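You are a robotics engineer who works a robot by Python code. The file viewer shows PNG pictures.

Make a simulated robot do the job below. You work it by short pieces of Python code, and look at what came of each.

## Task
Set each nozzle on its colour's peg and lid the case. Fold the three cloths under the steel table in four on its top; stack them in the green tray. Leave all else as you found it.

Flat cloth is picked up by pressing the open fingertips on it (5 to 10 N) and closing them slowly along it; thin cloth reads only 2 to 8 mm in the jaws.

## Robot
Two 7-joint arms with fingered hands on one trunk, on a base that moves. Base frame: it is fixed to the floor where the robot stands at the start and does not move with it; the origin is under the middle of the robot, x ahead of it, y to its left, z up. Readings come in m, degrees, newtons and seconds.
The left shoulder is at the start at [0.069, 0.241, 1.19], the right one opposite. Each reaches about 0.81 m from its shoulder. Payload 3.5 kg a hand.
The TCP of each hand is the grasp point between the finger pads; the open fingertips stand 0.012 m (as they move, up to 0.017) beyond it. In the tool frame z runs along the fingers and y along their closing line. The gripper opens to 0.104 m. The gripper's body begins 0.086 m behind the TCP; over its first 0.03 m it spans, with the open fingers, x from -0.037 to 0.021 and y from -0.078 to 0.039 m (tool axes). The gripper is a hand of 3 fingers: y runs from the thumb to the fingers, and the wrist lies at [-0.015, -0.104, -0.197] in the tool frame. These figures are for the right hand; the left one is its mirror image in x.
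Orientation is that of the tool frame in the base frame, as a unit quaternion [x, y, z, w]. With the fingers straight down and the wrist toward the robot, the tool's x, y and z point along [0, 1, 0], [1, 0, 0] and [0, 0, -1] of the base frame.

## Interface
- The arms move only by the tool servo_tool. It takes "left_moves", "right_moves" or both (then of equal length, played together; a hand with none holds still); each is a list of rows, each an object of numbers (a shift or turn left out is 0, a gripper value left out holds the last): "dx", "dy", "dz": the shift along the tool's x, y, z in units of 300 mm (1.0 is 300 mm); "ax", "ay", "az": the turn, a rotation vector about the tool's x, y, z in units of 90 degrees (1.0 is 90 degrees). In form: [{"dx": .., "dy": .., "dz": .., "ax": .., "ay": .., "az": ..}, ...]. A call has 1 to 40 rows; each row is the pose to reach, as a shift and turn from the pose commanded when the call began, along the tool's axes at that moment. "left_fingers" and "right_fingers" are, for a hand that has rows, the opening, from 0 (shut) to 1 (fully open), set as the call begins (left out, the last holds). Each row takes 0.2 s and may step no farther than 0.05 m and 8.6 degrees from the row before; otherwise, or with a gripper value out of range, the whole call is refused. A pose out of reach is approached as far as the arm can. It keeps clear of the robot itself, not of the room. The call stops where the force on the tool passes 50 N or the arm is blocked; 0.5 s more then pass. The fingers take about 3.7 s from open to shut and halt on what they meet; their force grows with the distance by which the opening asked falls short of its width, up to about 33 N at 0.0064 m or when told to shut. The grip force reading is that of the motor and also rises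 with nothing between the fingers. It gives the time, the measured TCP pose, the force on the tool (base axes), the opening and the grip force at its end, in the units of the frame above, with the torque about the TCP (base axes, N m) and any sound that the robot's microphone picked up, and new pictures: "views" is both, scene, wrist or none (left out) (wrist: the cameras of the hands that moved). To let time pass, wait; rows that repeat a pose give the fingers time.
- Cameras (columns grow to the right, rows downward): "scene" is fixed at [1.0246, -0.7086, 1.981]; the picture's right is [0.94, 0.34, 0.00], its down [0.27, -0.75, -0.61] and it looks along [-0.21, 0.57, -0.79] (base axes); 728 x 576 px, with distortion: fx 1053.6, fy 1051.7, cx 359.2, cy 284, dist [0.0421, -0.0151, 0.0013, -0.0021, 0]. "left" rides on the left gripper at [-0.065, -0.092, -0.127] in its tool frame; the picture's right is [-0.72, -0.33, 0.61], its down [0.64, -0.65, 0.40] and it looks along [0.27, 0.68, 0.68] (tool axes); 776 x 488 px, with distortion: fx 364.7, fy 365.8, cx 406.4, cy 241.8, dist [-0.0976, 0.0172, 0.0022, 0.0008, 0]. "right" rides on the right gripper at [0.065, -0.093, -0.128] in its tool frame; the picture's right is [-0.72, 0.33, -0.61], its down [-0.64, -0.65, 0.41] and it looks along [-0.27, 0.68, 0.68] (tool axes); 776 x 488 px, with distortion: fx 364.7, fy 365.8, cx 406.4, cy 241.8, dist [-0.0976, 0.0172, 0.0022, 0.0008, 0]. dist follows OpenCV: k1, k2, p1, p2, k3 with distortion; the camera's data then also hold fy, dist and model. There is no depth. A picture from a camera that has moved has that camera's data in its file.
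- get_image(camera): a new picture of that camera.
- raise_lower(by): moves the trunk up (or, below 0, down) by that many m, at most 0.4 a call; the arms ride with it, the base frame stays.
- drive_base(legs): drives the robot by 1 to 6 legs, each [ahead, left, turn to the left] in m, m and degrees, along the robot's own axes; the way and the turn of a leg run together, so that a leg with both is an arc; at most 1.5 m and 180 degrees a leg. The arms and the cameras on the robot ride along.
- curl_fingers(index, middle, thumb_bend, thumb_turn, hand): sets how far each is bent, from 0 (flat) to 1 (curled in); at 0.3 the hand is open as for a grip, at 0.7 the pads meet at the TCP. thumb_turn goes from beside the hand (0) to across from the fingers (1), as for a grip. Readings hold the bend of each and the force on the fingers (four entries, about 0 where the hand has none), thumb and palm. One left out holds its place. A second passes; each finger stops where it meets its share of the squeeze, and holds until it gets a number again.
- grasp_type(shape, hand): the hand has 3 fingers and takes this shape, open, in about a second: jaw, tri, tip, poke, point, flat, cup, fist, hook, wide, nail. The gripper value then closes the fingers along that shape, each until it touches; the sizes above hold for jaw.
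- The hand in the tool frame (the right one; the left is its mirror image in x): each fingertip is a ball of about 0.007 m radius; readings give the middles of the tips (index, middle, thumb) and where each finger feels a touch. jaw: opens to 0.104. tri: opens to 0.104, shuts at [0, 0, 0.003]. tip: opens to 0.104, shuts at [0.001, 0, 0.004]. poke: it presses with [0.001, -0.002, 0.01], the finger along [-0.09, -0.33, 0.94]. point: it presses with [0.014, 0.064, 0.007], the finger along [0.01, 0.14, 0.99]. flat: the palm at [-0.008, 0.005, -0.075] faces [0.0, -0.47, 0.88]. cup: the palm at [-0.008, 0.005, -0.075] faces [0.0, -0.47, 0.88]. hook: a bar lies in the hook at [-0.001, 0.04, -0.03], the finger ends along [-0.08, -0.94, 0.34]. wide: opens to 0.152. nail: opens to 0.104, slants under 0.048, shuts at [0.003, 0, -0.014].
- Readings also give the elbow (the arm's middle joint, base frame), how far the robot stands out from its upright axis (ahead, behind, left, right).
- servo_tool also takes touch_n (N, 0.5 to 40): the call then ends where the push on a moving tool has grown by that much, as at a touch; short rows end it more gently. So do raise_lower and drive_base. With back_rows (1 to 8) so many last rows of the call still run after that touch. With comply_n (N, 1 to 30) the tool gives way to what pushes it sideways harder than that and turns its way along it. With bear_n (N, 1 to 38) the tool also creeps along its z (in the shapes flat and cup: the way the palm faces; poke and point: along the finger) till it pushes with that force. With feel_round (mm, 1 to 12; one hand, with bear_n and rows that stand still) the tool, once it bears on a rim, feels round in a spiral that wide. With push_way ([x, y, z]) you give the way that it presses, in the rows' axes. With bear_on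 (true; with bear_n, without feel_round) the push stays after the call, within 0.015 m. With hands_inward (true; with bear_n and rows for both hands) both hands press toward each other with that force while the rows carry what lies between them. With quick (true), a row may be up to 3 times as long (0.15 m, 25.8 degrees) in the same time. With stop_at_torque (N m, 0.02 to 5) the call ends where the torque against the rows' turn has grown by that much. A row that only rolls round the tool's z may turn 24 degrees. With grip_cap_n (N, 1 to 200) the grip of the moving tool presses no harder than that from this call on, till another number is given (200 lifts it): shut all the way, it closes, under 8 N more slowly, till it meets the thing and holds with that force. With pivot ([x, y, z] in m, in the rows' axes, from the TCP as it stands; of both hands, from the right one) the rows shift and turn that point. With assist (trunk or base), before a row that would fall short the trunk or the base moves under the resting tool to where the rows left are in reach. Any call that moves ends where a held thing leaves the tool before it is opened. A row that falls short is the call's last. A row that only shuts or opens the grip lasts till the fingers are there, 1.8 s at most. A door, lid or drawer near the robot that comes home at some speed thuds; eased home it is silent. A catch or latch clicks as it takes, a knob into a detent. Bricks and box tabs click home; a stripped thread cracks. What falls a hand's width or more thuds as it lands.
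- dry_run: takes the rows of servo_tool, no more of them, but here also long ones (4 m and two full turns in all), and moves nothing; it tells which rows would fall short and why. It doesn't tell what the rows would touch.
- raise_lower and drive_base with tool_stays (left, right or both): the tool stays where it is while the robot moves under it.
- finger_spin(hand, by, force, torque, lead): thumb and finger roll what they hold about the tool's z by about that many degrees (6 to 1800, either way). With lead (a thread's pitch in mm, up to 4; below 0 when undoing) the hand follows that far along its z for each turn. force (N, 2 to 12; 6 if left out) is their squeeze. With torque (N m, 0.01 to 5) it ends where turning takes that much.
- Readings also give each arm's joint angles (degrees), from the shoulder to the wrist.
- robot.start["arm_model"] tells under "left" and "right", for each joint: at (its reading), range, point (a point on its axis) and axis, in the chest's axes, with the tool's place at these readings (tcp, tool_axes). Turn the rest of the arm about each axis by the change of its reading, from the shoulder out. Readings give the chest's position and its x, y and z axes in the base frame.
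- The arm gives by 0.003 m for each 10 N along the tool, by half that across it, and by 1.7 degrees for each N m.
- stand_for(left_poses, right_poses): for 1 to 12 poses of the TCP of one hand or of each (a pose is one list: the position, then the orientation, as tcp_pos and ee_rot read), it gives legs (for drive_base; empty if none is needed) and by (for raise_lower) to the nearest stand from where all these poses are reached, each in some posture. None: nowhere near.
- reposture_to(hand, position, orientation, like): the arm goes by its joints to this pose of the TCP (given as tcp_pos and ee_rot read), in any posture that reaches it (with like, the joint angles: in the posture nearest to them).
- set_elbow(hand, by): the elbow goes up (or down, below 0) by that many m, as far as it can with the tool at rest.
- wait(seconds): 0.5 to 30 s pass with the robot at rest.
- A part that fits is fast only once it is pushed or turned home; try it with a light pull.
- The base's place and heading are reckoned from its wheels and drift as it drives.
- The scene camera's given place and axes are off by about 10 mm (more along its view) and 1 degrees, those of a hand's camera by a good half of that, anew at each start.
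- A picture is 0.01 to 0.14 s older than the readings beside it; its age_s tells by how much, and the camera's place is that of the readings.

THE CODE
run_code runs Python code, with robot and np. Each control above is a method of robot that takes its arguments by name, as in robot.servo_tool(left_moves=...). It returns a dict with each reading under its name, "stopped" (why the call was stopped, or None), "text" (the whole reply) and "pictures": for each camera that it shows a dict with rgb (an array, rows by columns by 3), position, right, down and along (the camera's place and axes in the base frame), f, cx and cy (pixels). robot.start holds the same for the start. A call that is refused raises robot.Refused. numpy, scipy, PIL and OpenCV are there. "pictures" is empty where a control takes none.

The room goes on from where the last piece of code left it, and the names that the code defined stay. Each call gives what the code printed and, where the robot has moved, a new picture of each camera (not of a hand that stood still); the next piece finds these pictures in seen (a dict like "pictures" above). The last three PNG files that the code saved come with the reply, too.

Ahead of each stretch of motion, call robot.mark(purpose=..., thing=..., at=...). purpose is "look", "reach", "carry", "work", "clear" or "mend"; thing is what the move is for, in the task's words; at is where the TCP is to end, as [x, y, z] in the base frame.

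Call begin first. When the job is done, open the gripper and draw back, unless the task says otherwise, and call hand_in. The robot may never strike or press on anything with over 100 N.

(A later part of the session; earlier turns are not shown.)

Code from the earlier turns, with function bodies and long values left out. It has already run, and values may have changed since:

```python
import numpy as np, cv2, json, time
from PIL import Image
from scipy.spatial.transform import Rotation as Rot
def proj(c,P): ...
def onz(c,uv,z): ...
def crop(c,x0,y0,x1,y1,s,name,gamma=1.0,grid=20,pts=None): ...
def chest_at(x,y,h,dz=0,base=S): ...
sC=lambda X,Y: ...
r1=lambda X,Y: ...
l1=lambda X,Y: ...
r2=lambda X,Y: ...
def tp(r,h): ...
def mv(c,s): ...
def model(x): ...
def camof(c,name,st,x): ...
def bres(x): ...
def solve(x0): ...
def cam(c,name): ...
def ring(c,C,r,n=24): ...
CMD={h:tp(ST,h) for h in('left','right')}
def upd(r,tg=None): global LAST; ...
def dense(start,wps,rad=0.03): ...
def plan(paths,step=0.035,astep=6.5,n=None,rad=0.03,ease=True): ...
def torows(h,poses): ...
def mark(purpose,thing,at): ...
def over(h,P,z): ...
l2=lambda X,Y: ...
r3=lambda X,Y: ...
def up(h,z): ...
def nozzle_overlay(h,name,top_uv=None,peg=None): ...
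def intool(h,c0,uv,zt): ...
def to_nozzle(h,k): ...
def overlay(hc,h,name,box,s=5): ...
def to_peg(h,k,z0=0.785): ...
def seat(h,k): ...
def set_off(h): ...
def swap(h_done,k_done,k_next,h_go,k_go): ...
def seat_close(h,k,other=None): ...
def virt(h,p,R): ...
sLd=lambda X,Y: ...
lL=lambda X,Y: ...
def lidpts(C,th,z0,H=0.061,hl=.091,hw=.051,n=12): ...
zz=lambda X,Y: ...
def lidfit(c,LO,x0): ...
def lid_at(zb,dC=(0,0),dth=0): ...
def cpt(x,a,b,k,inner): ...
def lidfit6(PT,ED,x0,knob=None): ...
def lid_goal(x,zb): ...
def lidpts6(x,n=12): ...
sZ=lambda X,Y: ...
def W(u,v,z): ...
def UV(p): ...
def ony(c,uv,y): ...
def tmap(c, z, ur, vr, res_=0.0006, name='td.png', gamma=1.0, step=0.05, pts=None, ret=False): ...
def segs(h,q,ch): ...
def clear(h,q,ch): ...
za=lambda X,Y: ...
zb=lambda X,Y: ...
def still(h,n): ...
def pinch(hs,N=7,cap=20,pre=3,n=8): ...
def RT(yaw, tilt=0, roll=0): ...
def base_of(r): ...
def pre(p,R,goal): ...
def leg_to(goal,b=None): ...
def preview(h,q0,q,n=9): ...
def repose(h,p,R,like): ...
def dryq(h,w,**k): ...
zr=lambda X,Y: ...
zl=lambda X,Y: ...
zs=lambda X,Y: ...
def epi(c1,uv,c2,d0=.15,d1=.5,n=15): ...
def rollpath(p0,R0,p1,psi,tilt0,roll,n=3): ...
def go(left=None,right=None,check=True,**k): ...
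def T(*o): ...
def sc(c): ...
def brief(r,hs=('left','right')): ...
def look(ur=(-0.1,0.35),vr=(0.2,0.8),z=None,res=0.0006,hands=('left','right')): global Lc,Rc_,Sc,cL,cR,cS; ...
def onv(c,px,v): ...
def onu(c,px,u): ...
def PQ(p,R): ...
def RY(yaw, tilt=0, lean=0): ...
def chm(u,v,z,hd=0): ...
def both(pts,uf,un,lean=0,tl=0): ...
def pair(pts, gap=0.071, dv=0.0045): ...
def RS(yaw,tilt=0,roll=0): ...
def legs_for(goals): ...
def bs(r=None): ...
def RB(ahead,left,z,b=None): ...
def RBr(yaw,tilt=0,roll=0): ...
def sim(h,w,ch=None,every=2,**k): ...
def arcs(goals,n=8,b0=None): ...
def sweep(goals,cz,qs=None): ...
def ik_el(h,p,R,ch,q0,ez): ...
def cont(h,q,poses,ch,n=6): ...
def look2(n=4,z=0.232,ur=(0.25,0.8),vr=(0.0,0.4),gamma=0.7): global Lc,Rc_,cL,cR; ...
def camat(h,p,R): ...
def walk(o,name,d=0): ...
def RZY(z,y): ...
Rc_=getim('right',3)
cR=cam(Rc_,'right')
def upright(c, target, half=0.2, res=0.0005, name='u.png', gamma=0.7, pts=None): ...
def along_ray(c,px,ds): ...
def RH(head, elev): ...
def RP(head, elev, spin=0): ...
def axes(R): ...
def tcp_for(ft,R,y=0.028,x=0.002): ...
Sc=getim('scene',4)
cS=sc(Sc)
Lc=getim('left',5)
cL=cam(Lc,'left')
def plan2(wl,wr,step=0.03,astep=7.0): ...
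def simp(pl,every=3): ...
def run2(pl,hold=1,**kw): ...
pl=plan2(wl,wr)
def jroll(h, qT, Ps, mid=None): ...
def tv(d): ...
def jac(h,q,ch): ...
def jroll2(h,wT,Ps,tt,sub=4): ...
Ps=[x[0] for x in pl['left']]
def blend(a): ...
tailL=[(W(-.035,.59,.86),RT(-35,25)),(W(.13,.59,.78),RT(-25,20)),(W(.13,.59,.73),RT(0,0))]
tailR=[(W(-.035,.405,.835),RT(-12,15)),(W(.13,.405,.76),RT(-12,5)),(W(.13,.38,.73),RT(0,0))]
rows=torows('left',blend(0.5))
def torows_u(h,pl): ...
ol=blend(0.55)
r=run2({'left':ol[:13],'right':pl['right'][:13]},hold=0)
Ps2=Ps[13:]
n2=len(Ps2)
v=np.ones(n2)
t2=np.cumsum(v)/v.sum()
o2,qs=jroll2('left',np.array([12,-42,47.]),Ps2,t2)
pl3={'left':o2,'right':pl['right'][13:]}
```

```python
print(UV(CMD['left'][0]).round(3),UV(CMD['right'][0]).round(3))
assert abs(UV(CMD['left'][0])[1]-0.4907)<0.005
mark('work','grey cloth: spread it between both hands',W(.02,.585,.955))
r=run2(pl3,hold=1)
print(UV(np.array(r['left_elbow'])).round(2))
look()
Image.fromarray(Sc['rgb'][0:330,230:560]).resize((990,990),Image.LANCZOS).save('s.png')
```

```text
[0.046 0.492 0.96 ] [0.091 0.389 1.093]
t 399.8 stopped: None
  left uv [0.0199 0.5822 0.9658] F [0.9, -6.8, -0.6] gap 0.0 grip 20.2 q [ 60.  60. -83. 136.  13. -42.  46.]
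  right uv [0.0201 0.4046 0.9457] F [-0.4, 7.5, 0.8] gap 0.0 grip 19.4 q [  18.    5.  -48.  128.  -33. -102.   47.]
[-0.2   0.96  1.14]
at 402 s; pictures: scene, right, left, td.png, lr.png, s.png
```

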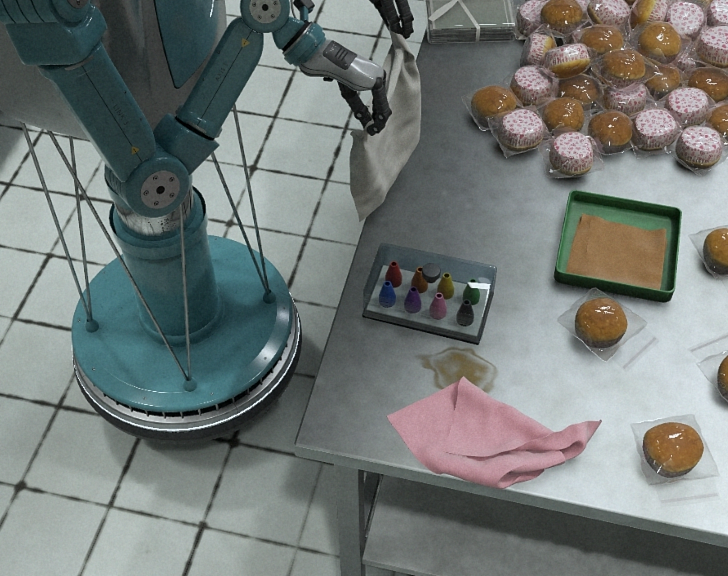

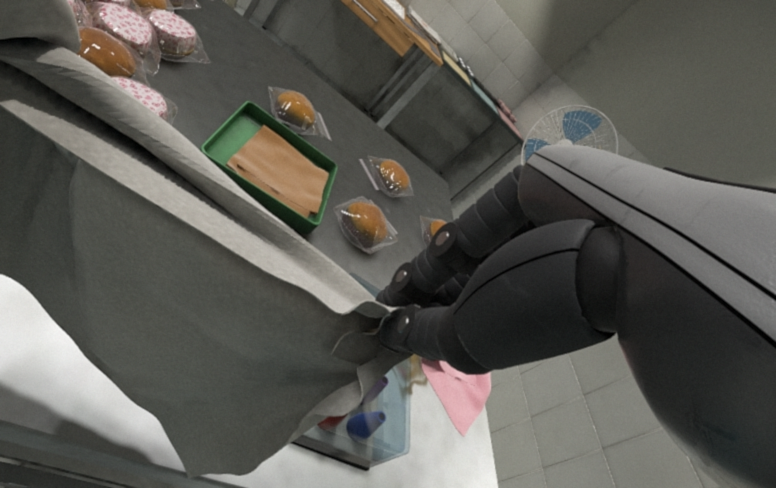

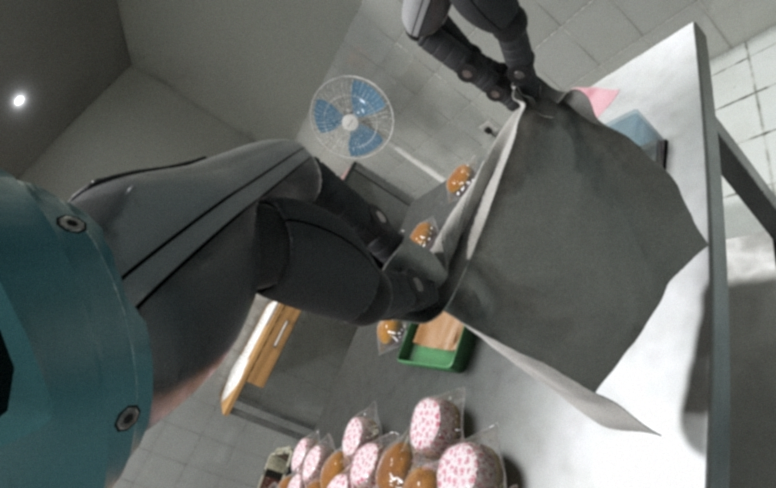

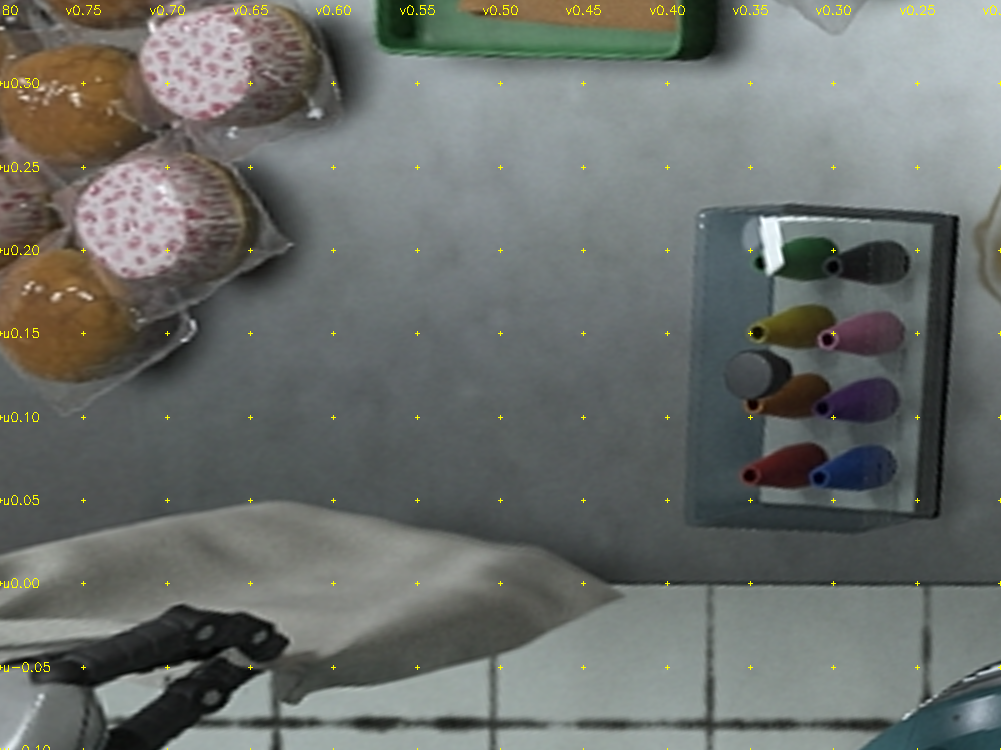

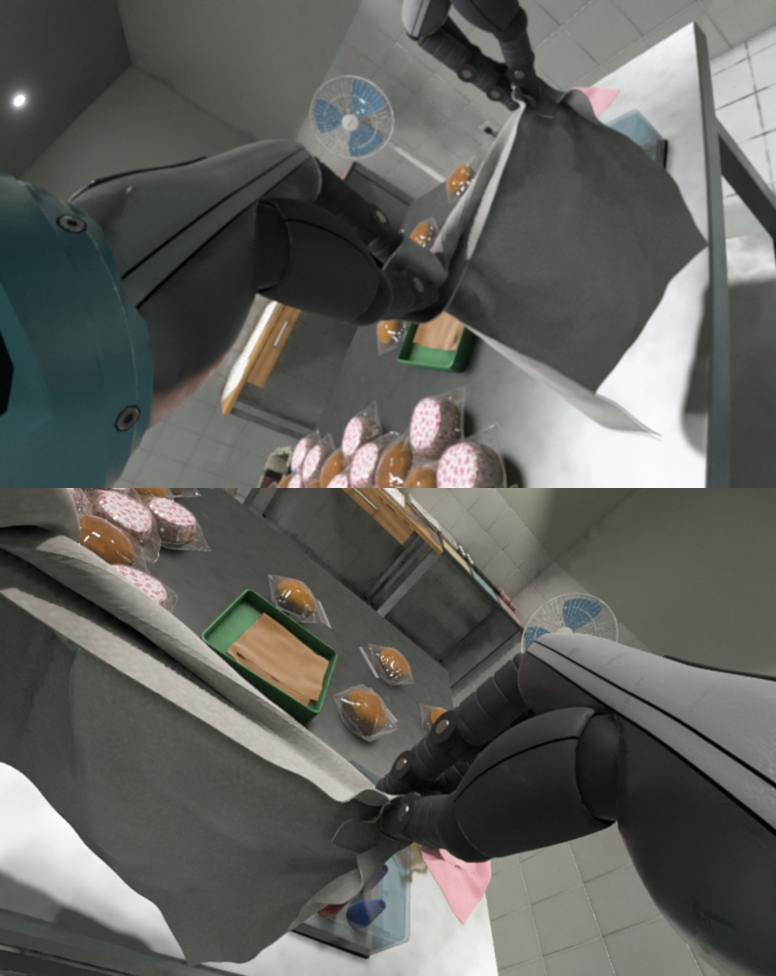

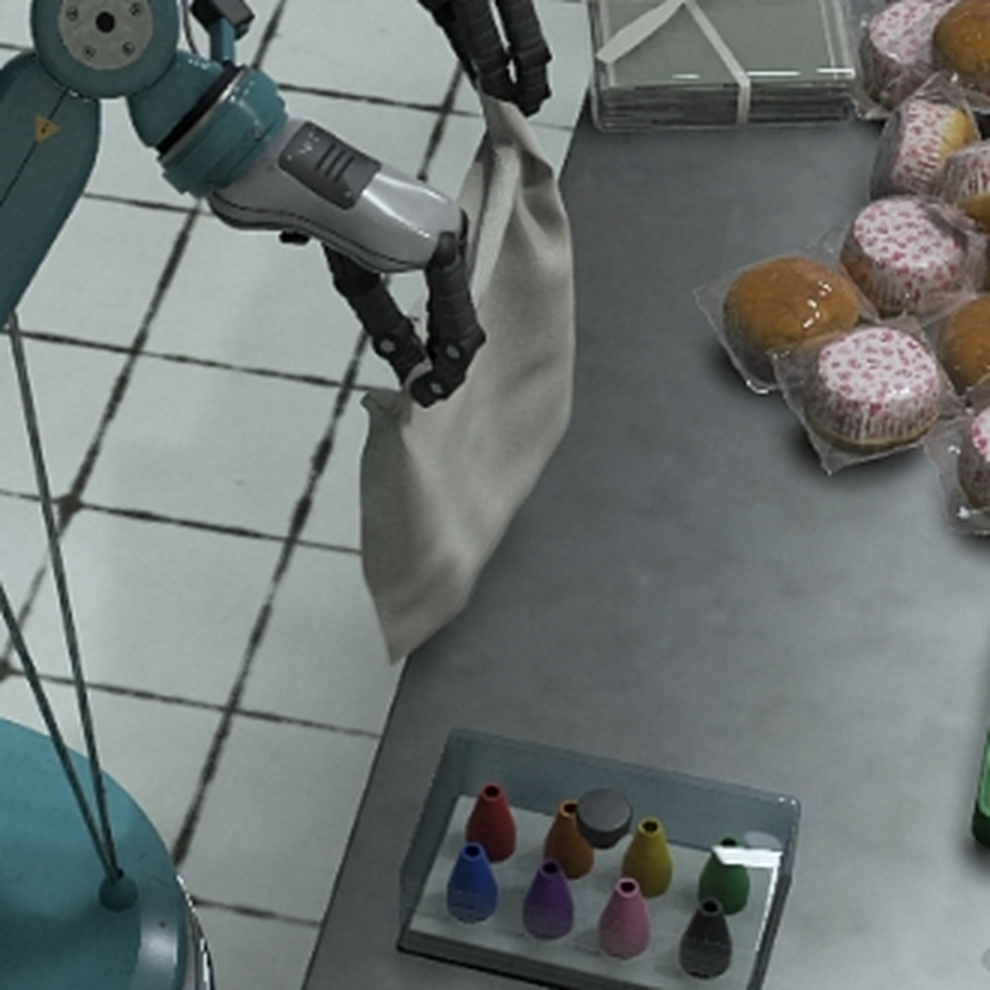

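```python
print(T((cL,(708,243)),(cS,(361.5,220.5))))
print(T((cL,(708,243)),(cR,(192,477))))
for z in (0.72,0.74,0.76,0.78): print(z,UV(onz(cL,(660,437),z)).round(3),UV(onz(cL,(597,392),z)).round(3),proj(cS,onz(cL,(660,437),z)[None]).round())
crop(cL['rgb'],(380,60,776,488),3,'c.png') if False else Image.fromarray(Lc['rgb'][60:488,360:776]).resize((1040,1070),Image.LANCZOS).save('c.png')
```

```text
(array([-0.0021,  0.4107,  0.7162]), [0.0008, 0.0008])
(array([-0.0031,  0.4105,  0.7163]), [0.0002, 0.0002])
0.72 [0.028 0.584 0.72 ] [0.089 0.555 0.72 ] [[401. 148.]]
0.74 [0.018 0.588 0.74 ] [0.075 0.56  0.74 ] [[396. 137.]]
0.76 [0.007 0.591 0.76 ] [0.06  0.565 0.76 ] [[391. 126.]]
0.78 [-0.003  0.594  0.78 ] [0.046 0.571 0.78 ] [[385. 115.]]
at 402 s; pictures: c.png
```

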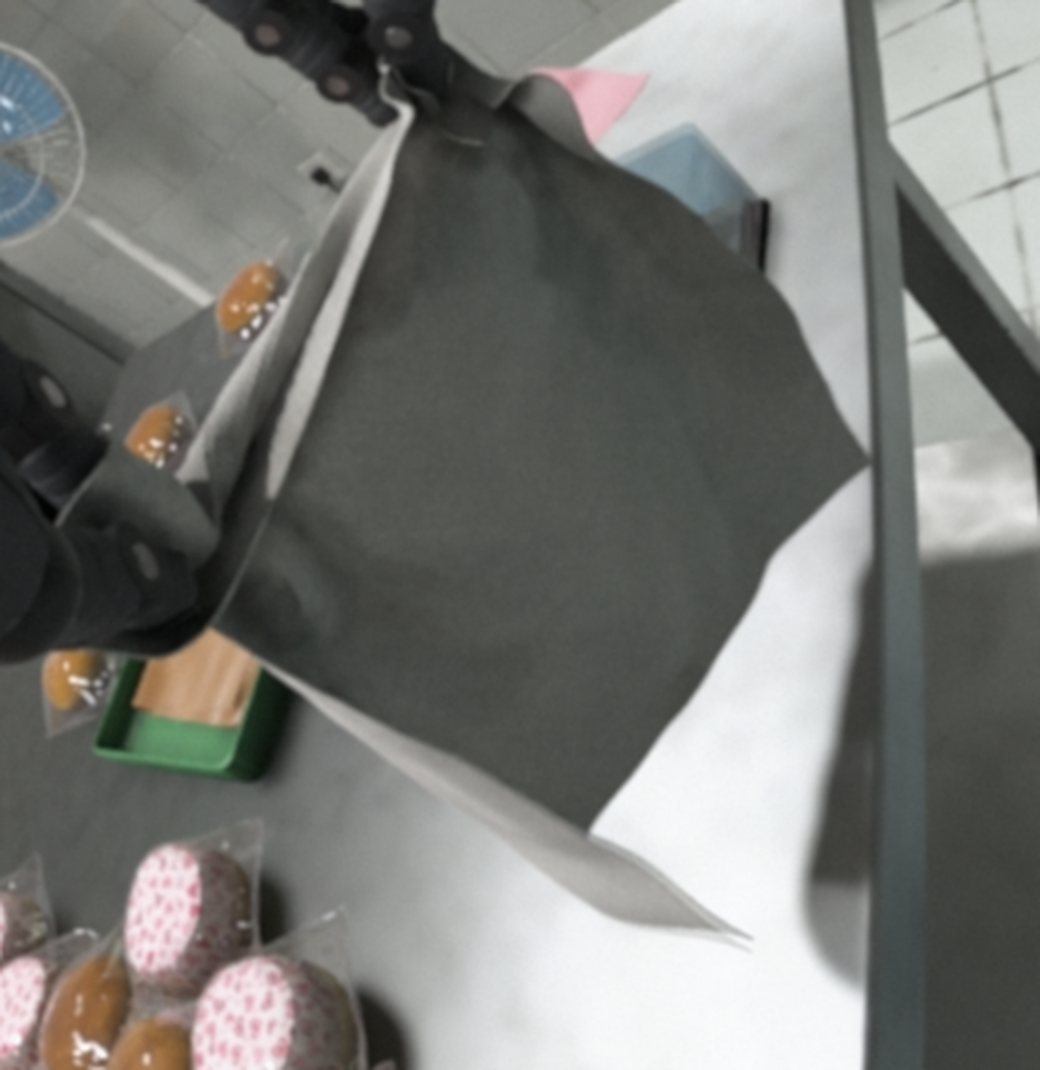

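```python
RL=CMD['left'][1]
wl=[(W(-.035,.605,.94),RT(-45,22,-5)),(W(-.06,.622,.87),RT(-35,15,-10)),(W(-.05,.625,.815),RT(-30,15,-15))]
wr=[(W(-.035,.432,.925),RT(-10,10)),(W(-.06,.45,.855),RT(-8,8)),(W(-.05,.453,.80),RT(-5,8))]
p1=plan2(wl,wr,step=0.022);simp(p1)
```

```text
l 0 [ 59  62 -83 137  14 -41  48] [-0.21  0.97  1.14] 0.0 (0.282, 'hand0')
l 3 [ 52  71 -82 138  12 -28  56] [-0.25  0.99  1.15] 0.0 (0.264, 'hand0')
l 6 [ 41  70 -81 137   2 -32  66] [-0.27  0.99  1.13] 0.0 (0.222, 'hand0')
l 9 [ 32  65 -78 127  -7 -28  76] [-0.27  0.98  1.1 ] 0.0 (0.168, 'hand0')
l 11 [ 29  63 -76 122 -10 -26  79] [-0.27  0.97  1.09] 0.0 (0.147, 'hand0')
r 0 [  17    5  -50  129  -34 -103   47] [-0.26  0.23  0.95] 0.0 (0.268, 'hand0')
r 3 [  13    3  -55  130  -36 -106   48] [-0.29  0.24  0.94] 0.0 (0.255, 'hand0')
r 6 [  8   5 -59 125 -38 -99  55] [-0.31  0.23  0.94] 0.0 (0.213, 'hand0')
r 9 [  6   8 -59 116 -36 -89  61] [-0.32  0.21  0.94] 0.0 (0.16, 'hand0')
r 11 [  7   9 -59 113 -35 -85  62] [-0.32  0.21  0.94] 0.0 (0.14, 'hand0')
sep [0.181, 0.178, 0.175, 0.174, 0.173, 0.173, 0.173, 0.173, 0.173, 0.173, 0.173, 0.173]
right hand would fall short: row 4, 5, 6, 7, 8, 9 (row 4: the arm would meet the robot's body; short by 0.012 m and 1.0 degrees; another posture of the arm reaches the last pose; with assist the robot looks for a place from which the rows are in reach)
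at 402 s; pictures: scene
```

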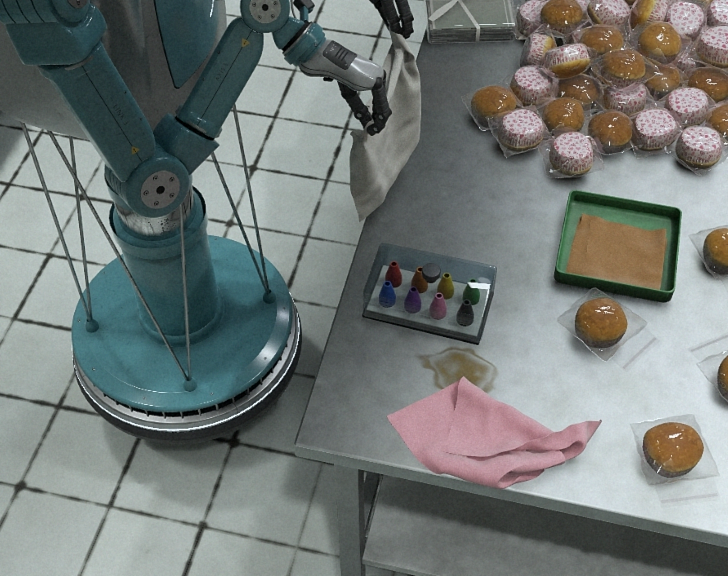

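```python
wl=[(W(-.035,.605,.94),RT(-45,20,-5)),(W(-.06,.618,.87),RT(-35,12,-10)),(W(-.05,.62,.815),RT(-30,12,-15))]
for y,t_,u0 in ((5,5,-.05),(15,5,-.05),(15,0,-.045),(5,0,-.04)):
    wr=[(W(-.03,.432,.925),RT(y-8,t_+5)),(W(u0,.446,.855),RT(y,t_)),(W(u0+.005,.448,.80),RT(y,t_))]
    p1=plan2(wl,wr,step=0.022)
    print(y,t_,u0,robot.dry_run(**{h+'_moves':torows(h,p1[h]) for h in p1})['text'].split('\n')[0][:150])
```

```text
5 5 -0.05 every row is in reach
15 5 -0.05 every row is in reach
15 0 -0.045 every row is in reach
5 0 -0.04 every row is in reach
at 402 s; pictures: scene
```

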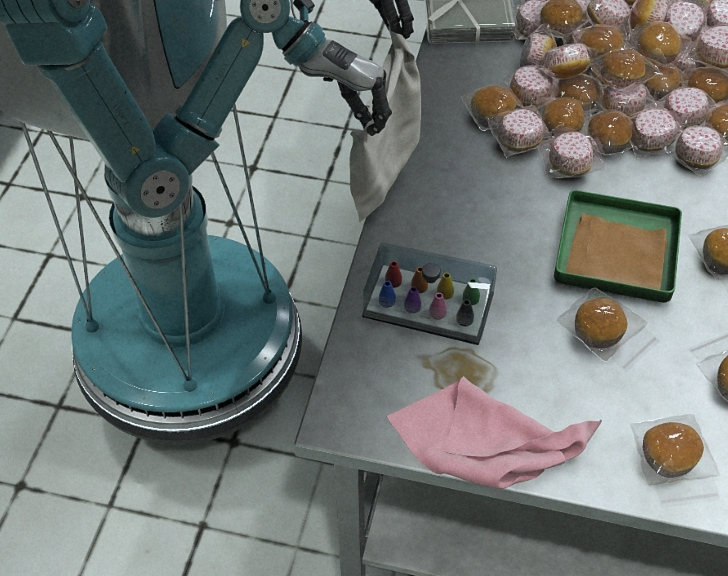

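```python
wr=[(W(-.03,.432,.925),RT(-3,10)),(W(-.05,.446,.855),RT(5,5)),(W(-.045,.448,.80),RT(5,5))]
p1=plan2(wl,wr,step=0.02)
mark('work','grey cloth: hang it before the table edge to lay it flat',W(-.045,.448,.80))
r=run2(p1,hold=2)
look()
Image.fromarray(Sc['rgb'][0:330,230:560]).resize((990,990),Image.LANCZOS).save('s.png')
```

```text
t 405.3 stopped: None
  left uv [-0.0499  0.6192  0.8151] F [0.4, -1.0, 0.6] gap 0.0 grip 20.0 q [ 34.  62. -80. 123.  -2. -28.  75.]
  right uv [-0.0443  0.447   0.7993] F [0.0, 0.9, 0.7] gap 0.0 grip 19.6 q [  8.  13. -55. 115. -24. -79.  52.]
at 406 s; pictures: scene, right, left, td.png, lr.png, s.png
```

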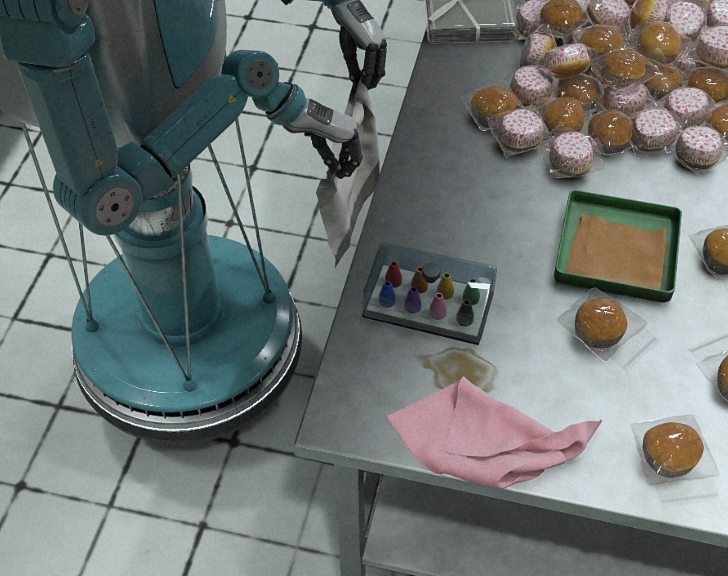

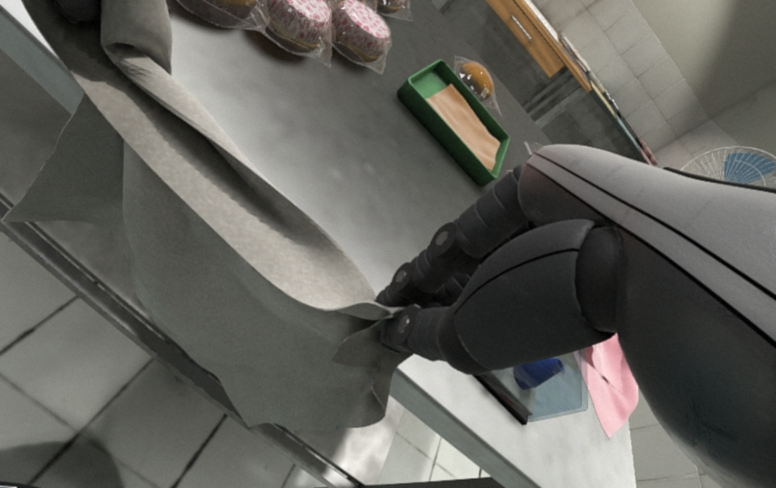

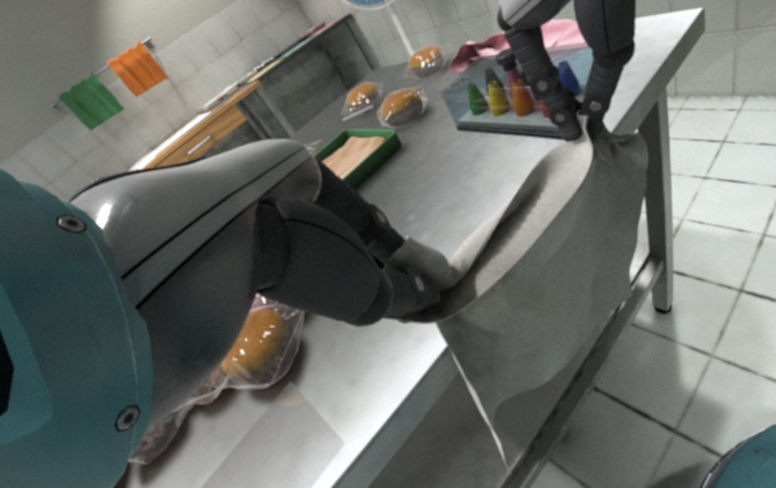

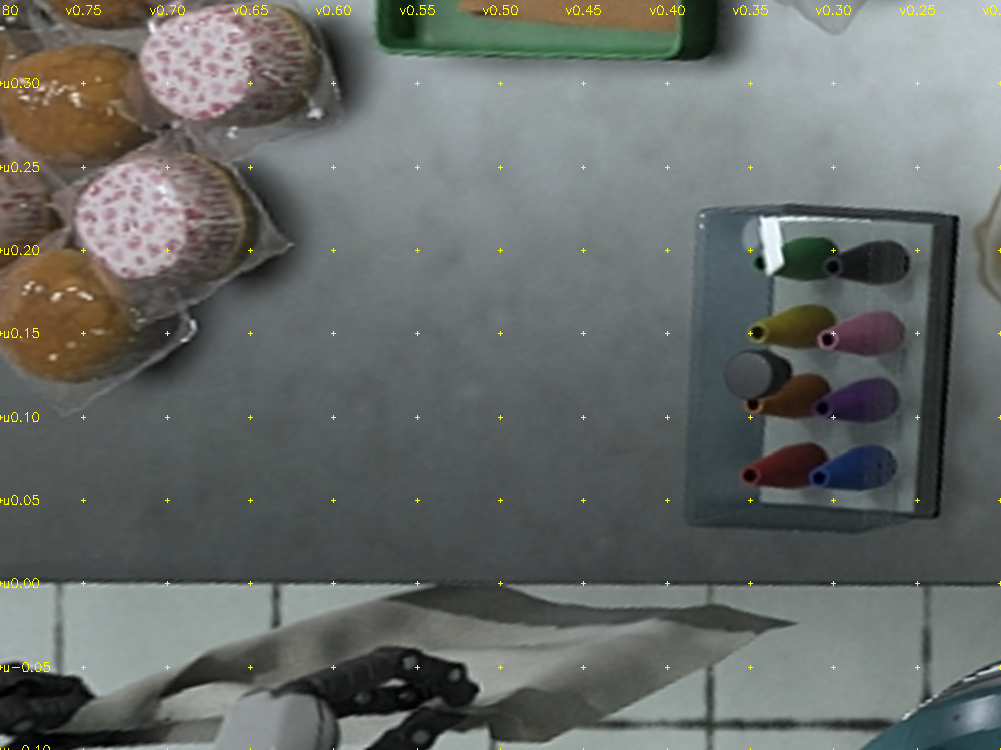

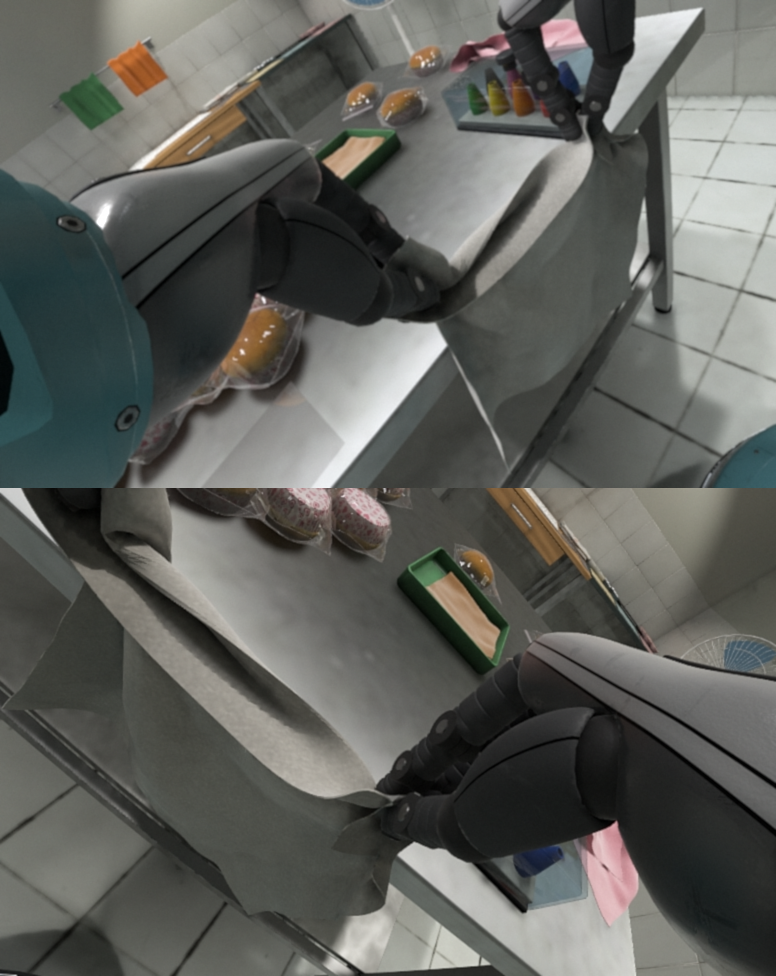

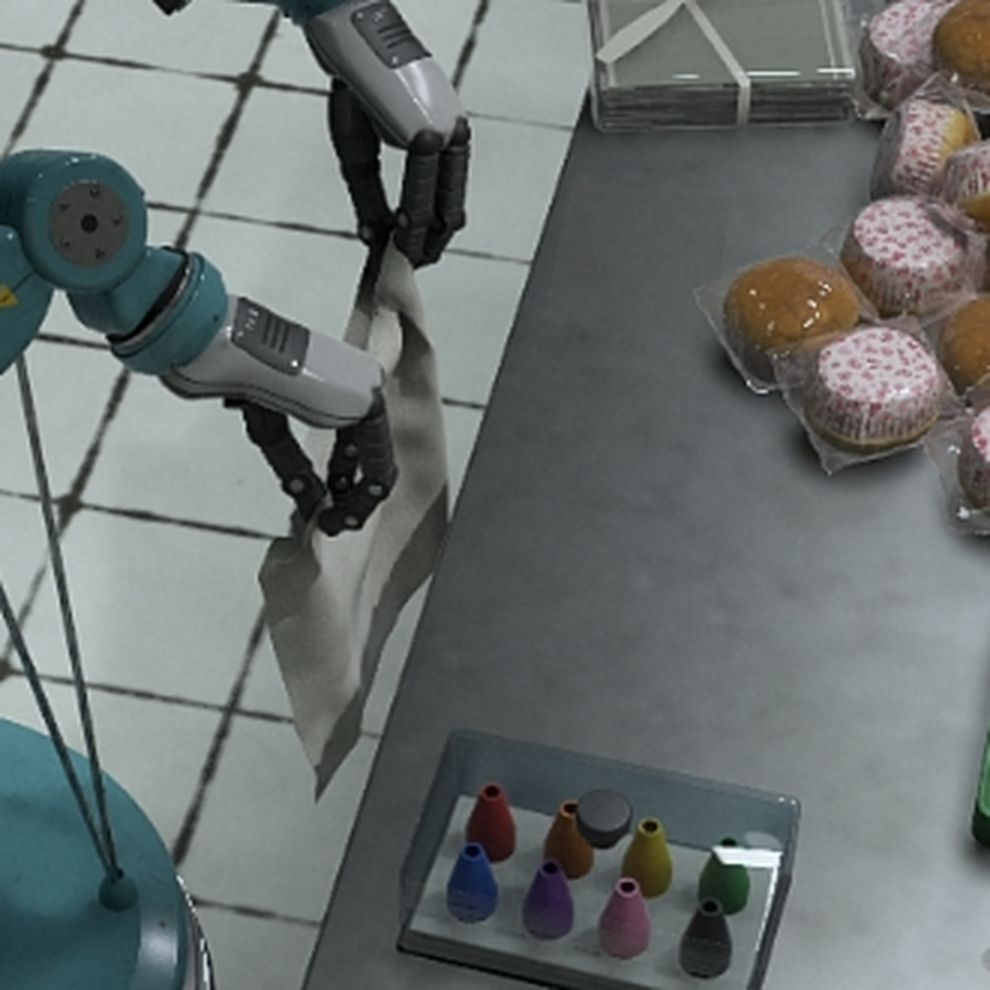

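```python
wl=[(W(-.005,.60,.775),RT(-28,13,-15)),(W(.05,.578,.752),RT(-25,15,-15)),(W(.14,.571,.745),RT(-25,18,-15)),(W(.232,.57,.742),RT(-25,20,-15))]
wr=[(W(-.005,.427,.76),RT(4,8)),(W(.045,.405,.74),RT(2,10)),(W(.135,.398,.733),RT(0,12)),(W(.225,.397,.73),RT(0,15))]
p2=plan2(wl,wr,step=0.016);simp(p2,5)
mark('work','grey cloth: drag it flat onto the top',W(.225,.397,.73))
r=run2(p2,hold=1)
look()
```

```text
l 0 [ 34  61 -80 121  -2 -28  75] [-0.26  0.96  1.09] 0.0 (0.141, 'hand0')
l 5 [ 35  50 -78 106  -4 -25  76] [-0.23  0.93  1.05] 0.0 (0.091, 'hand0')
l 10 [ 38  40 -77  91  -4 -21  76] [-0.21  0.89  1.03] 0.0 (0.071, 'hand0')
l 15 [ 45  32 -79  74   0 -13  76] [-0.17  0.85  1.03] 0.0 (0.065, 'hand0')
l 20 [ 54  21 -85  50   4   0  78] [-0.12  0.8   1.04] 0.0 (0.061, 'hand0')
l 23 [ 57  13 -89  34   5   9  81] [-0.11  0.76  1.05] 0.0 (0.06, 'hand0')
r 0 [  8  13 -55 114 -24 -78  53] [-0.31  0.19  0.94] 0.0 (0.131, 'hand0')
r 5 [ 10  15 -52 103 -24 -66  57] [-0.3   0.18  0.94] 0.0 (0.082, 'hand0')
r 10 [ 16  14 -49  92 -22 -59  59] [-0.27  0.18  0.95] 0.0 (0.063, 'hand0')
r 15 [ 25  10 -47  77 -20 -52  59] [-0.22  0.2   0.96] 0.0 (0.058, 'hand0')
r 20 [ 35   4 -46  57 -20 -41  61] [-0.17  0.23  0.98] 0.0 (0.054, 'hand0')
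r 23 [ 40   0 -46  46 -22 -35  63] [-0.15  0.25  1.  ] 0.0 (0.053, 'hand0')
sep [0.173, 0.173, 0.173, 0.174, 0.174, 0.174, 0.174, 0.174, 0.174, 0.173, 0.173, 0.173, 0.173, 0.173, 0.173, 0.173, 0.173, 0.173, 0.173, 0.174, 0.174, 0.174, 0.174, 0.174]
every row is in reach
t 410.9 stopped: None
  left uv [0.2319 0.5699 0.742 ] F [-0.1, -1.3, 0.0] gap 0.0 grip 19.8 q [ 57.  13. -90.  34.   9.   8.  78.]
  right uv [0.2256 0.3966 0.7299] F [-0.5, 2.2, 0.3] gap 0.0 grip 20.0 q [ 40.   1. -46.  46. -21. -35.  62.]
at 411 s; pictures: scene, right, left, td.png, lr.png
```

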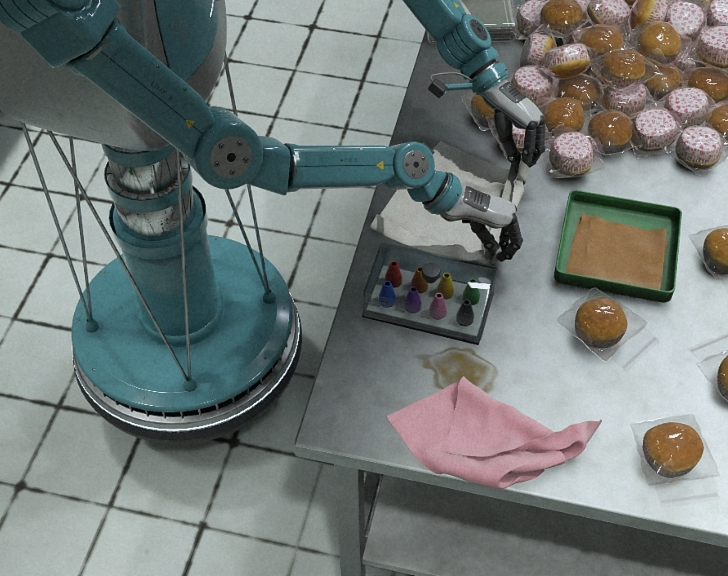

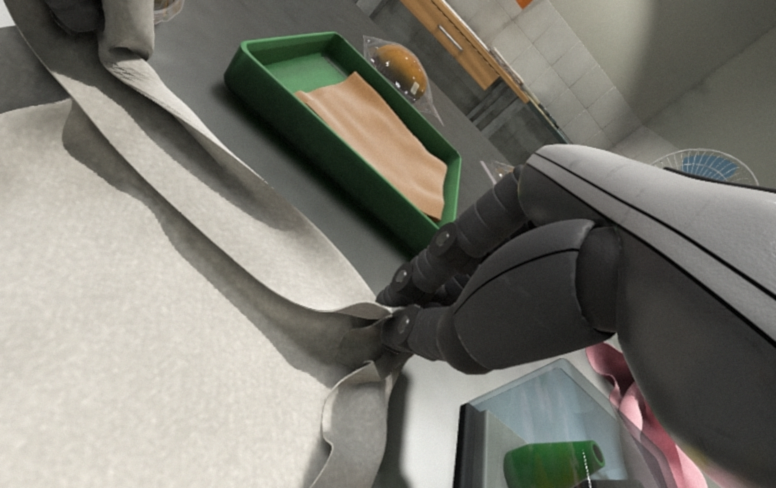

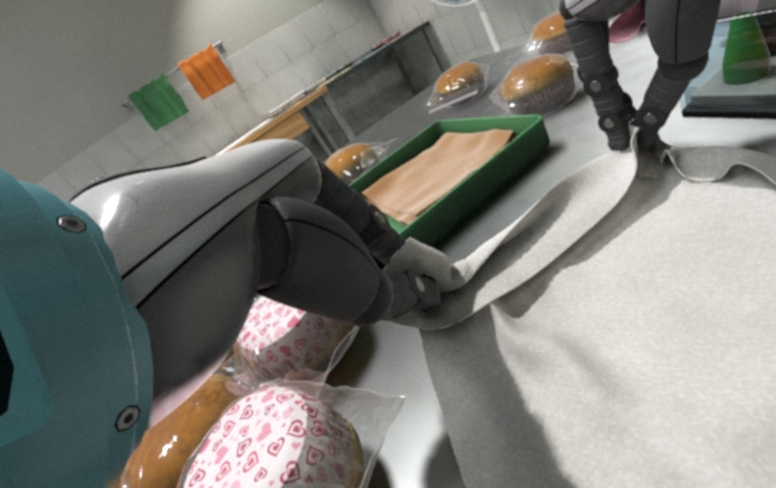

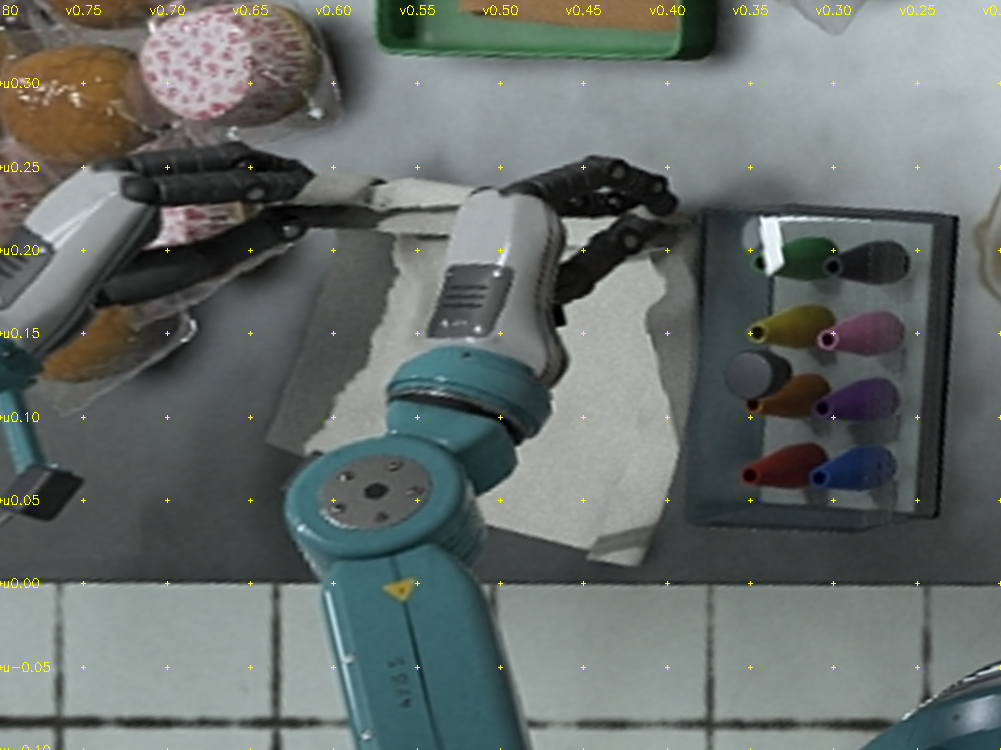

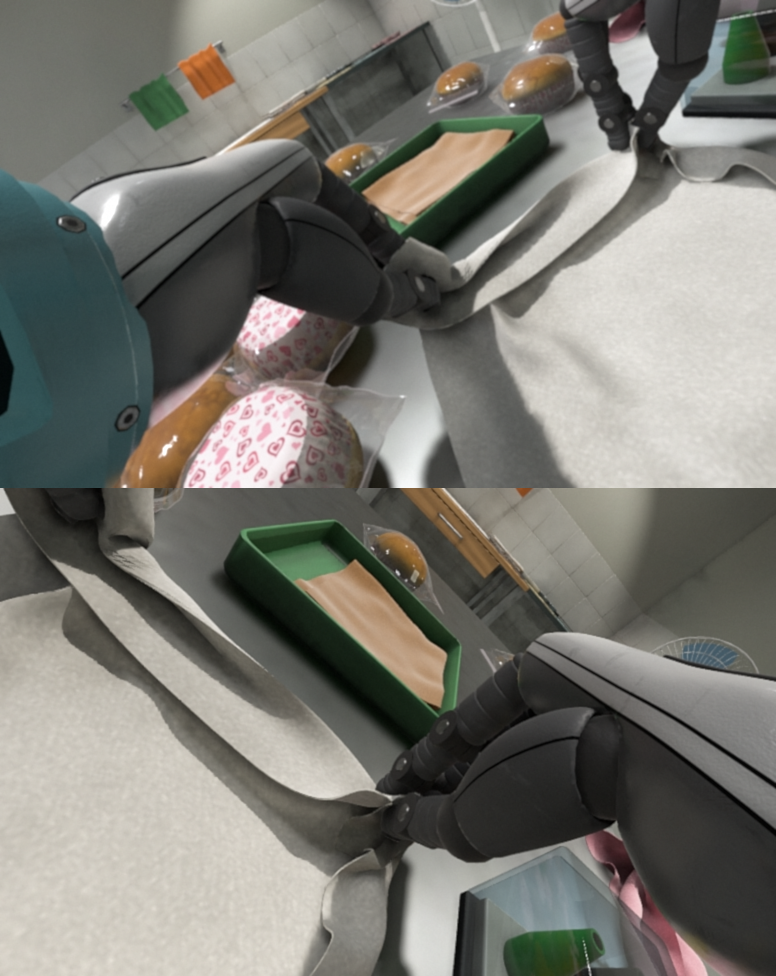

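```python
def big(P,box,s,name,g=0.8):
    a=P['rgb'][box[1]:box[3],box[0]:box[2]];a=(255*(a/255.)**g).astype(np.uint8)
    Image.fromarray(a).resize((int(a.shape[1]*s),int(a.shape[0]*s)),Image.LANCZOS).save(name)
big(Lc,(330,100,776,420),3,'a.png');big(Rc_,(0,0,460,488),2.4,'b.png');big(Sc,(350,100,580,290),5,'c.png')
```

```text
at 411 s; pictures: a.png, b.png, c.png
```

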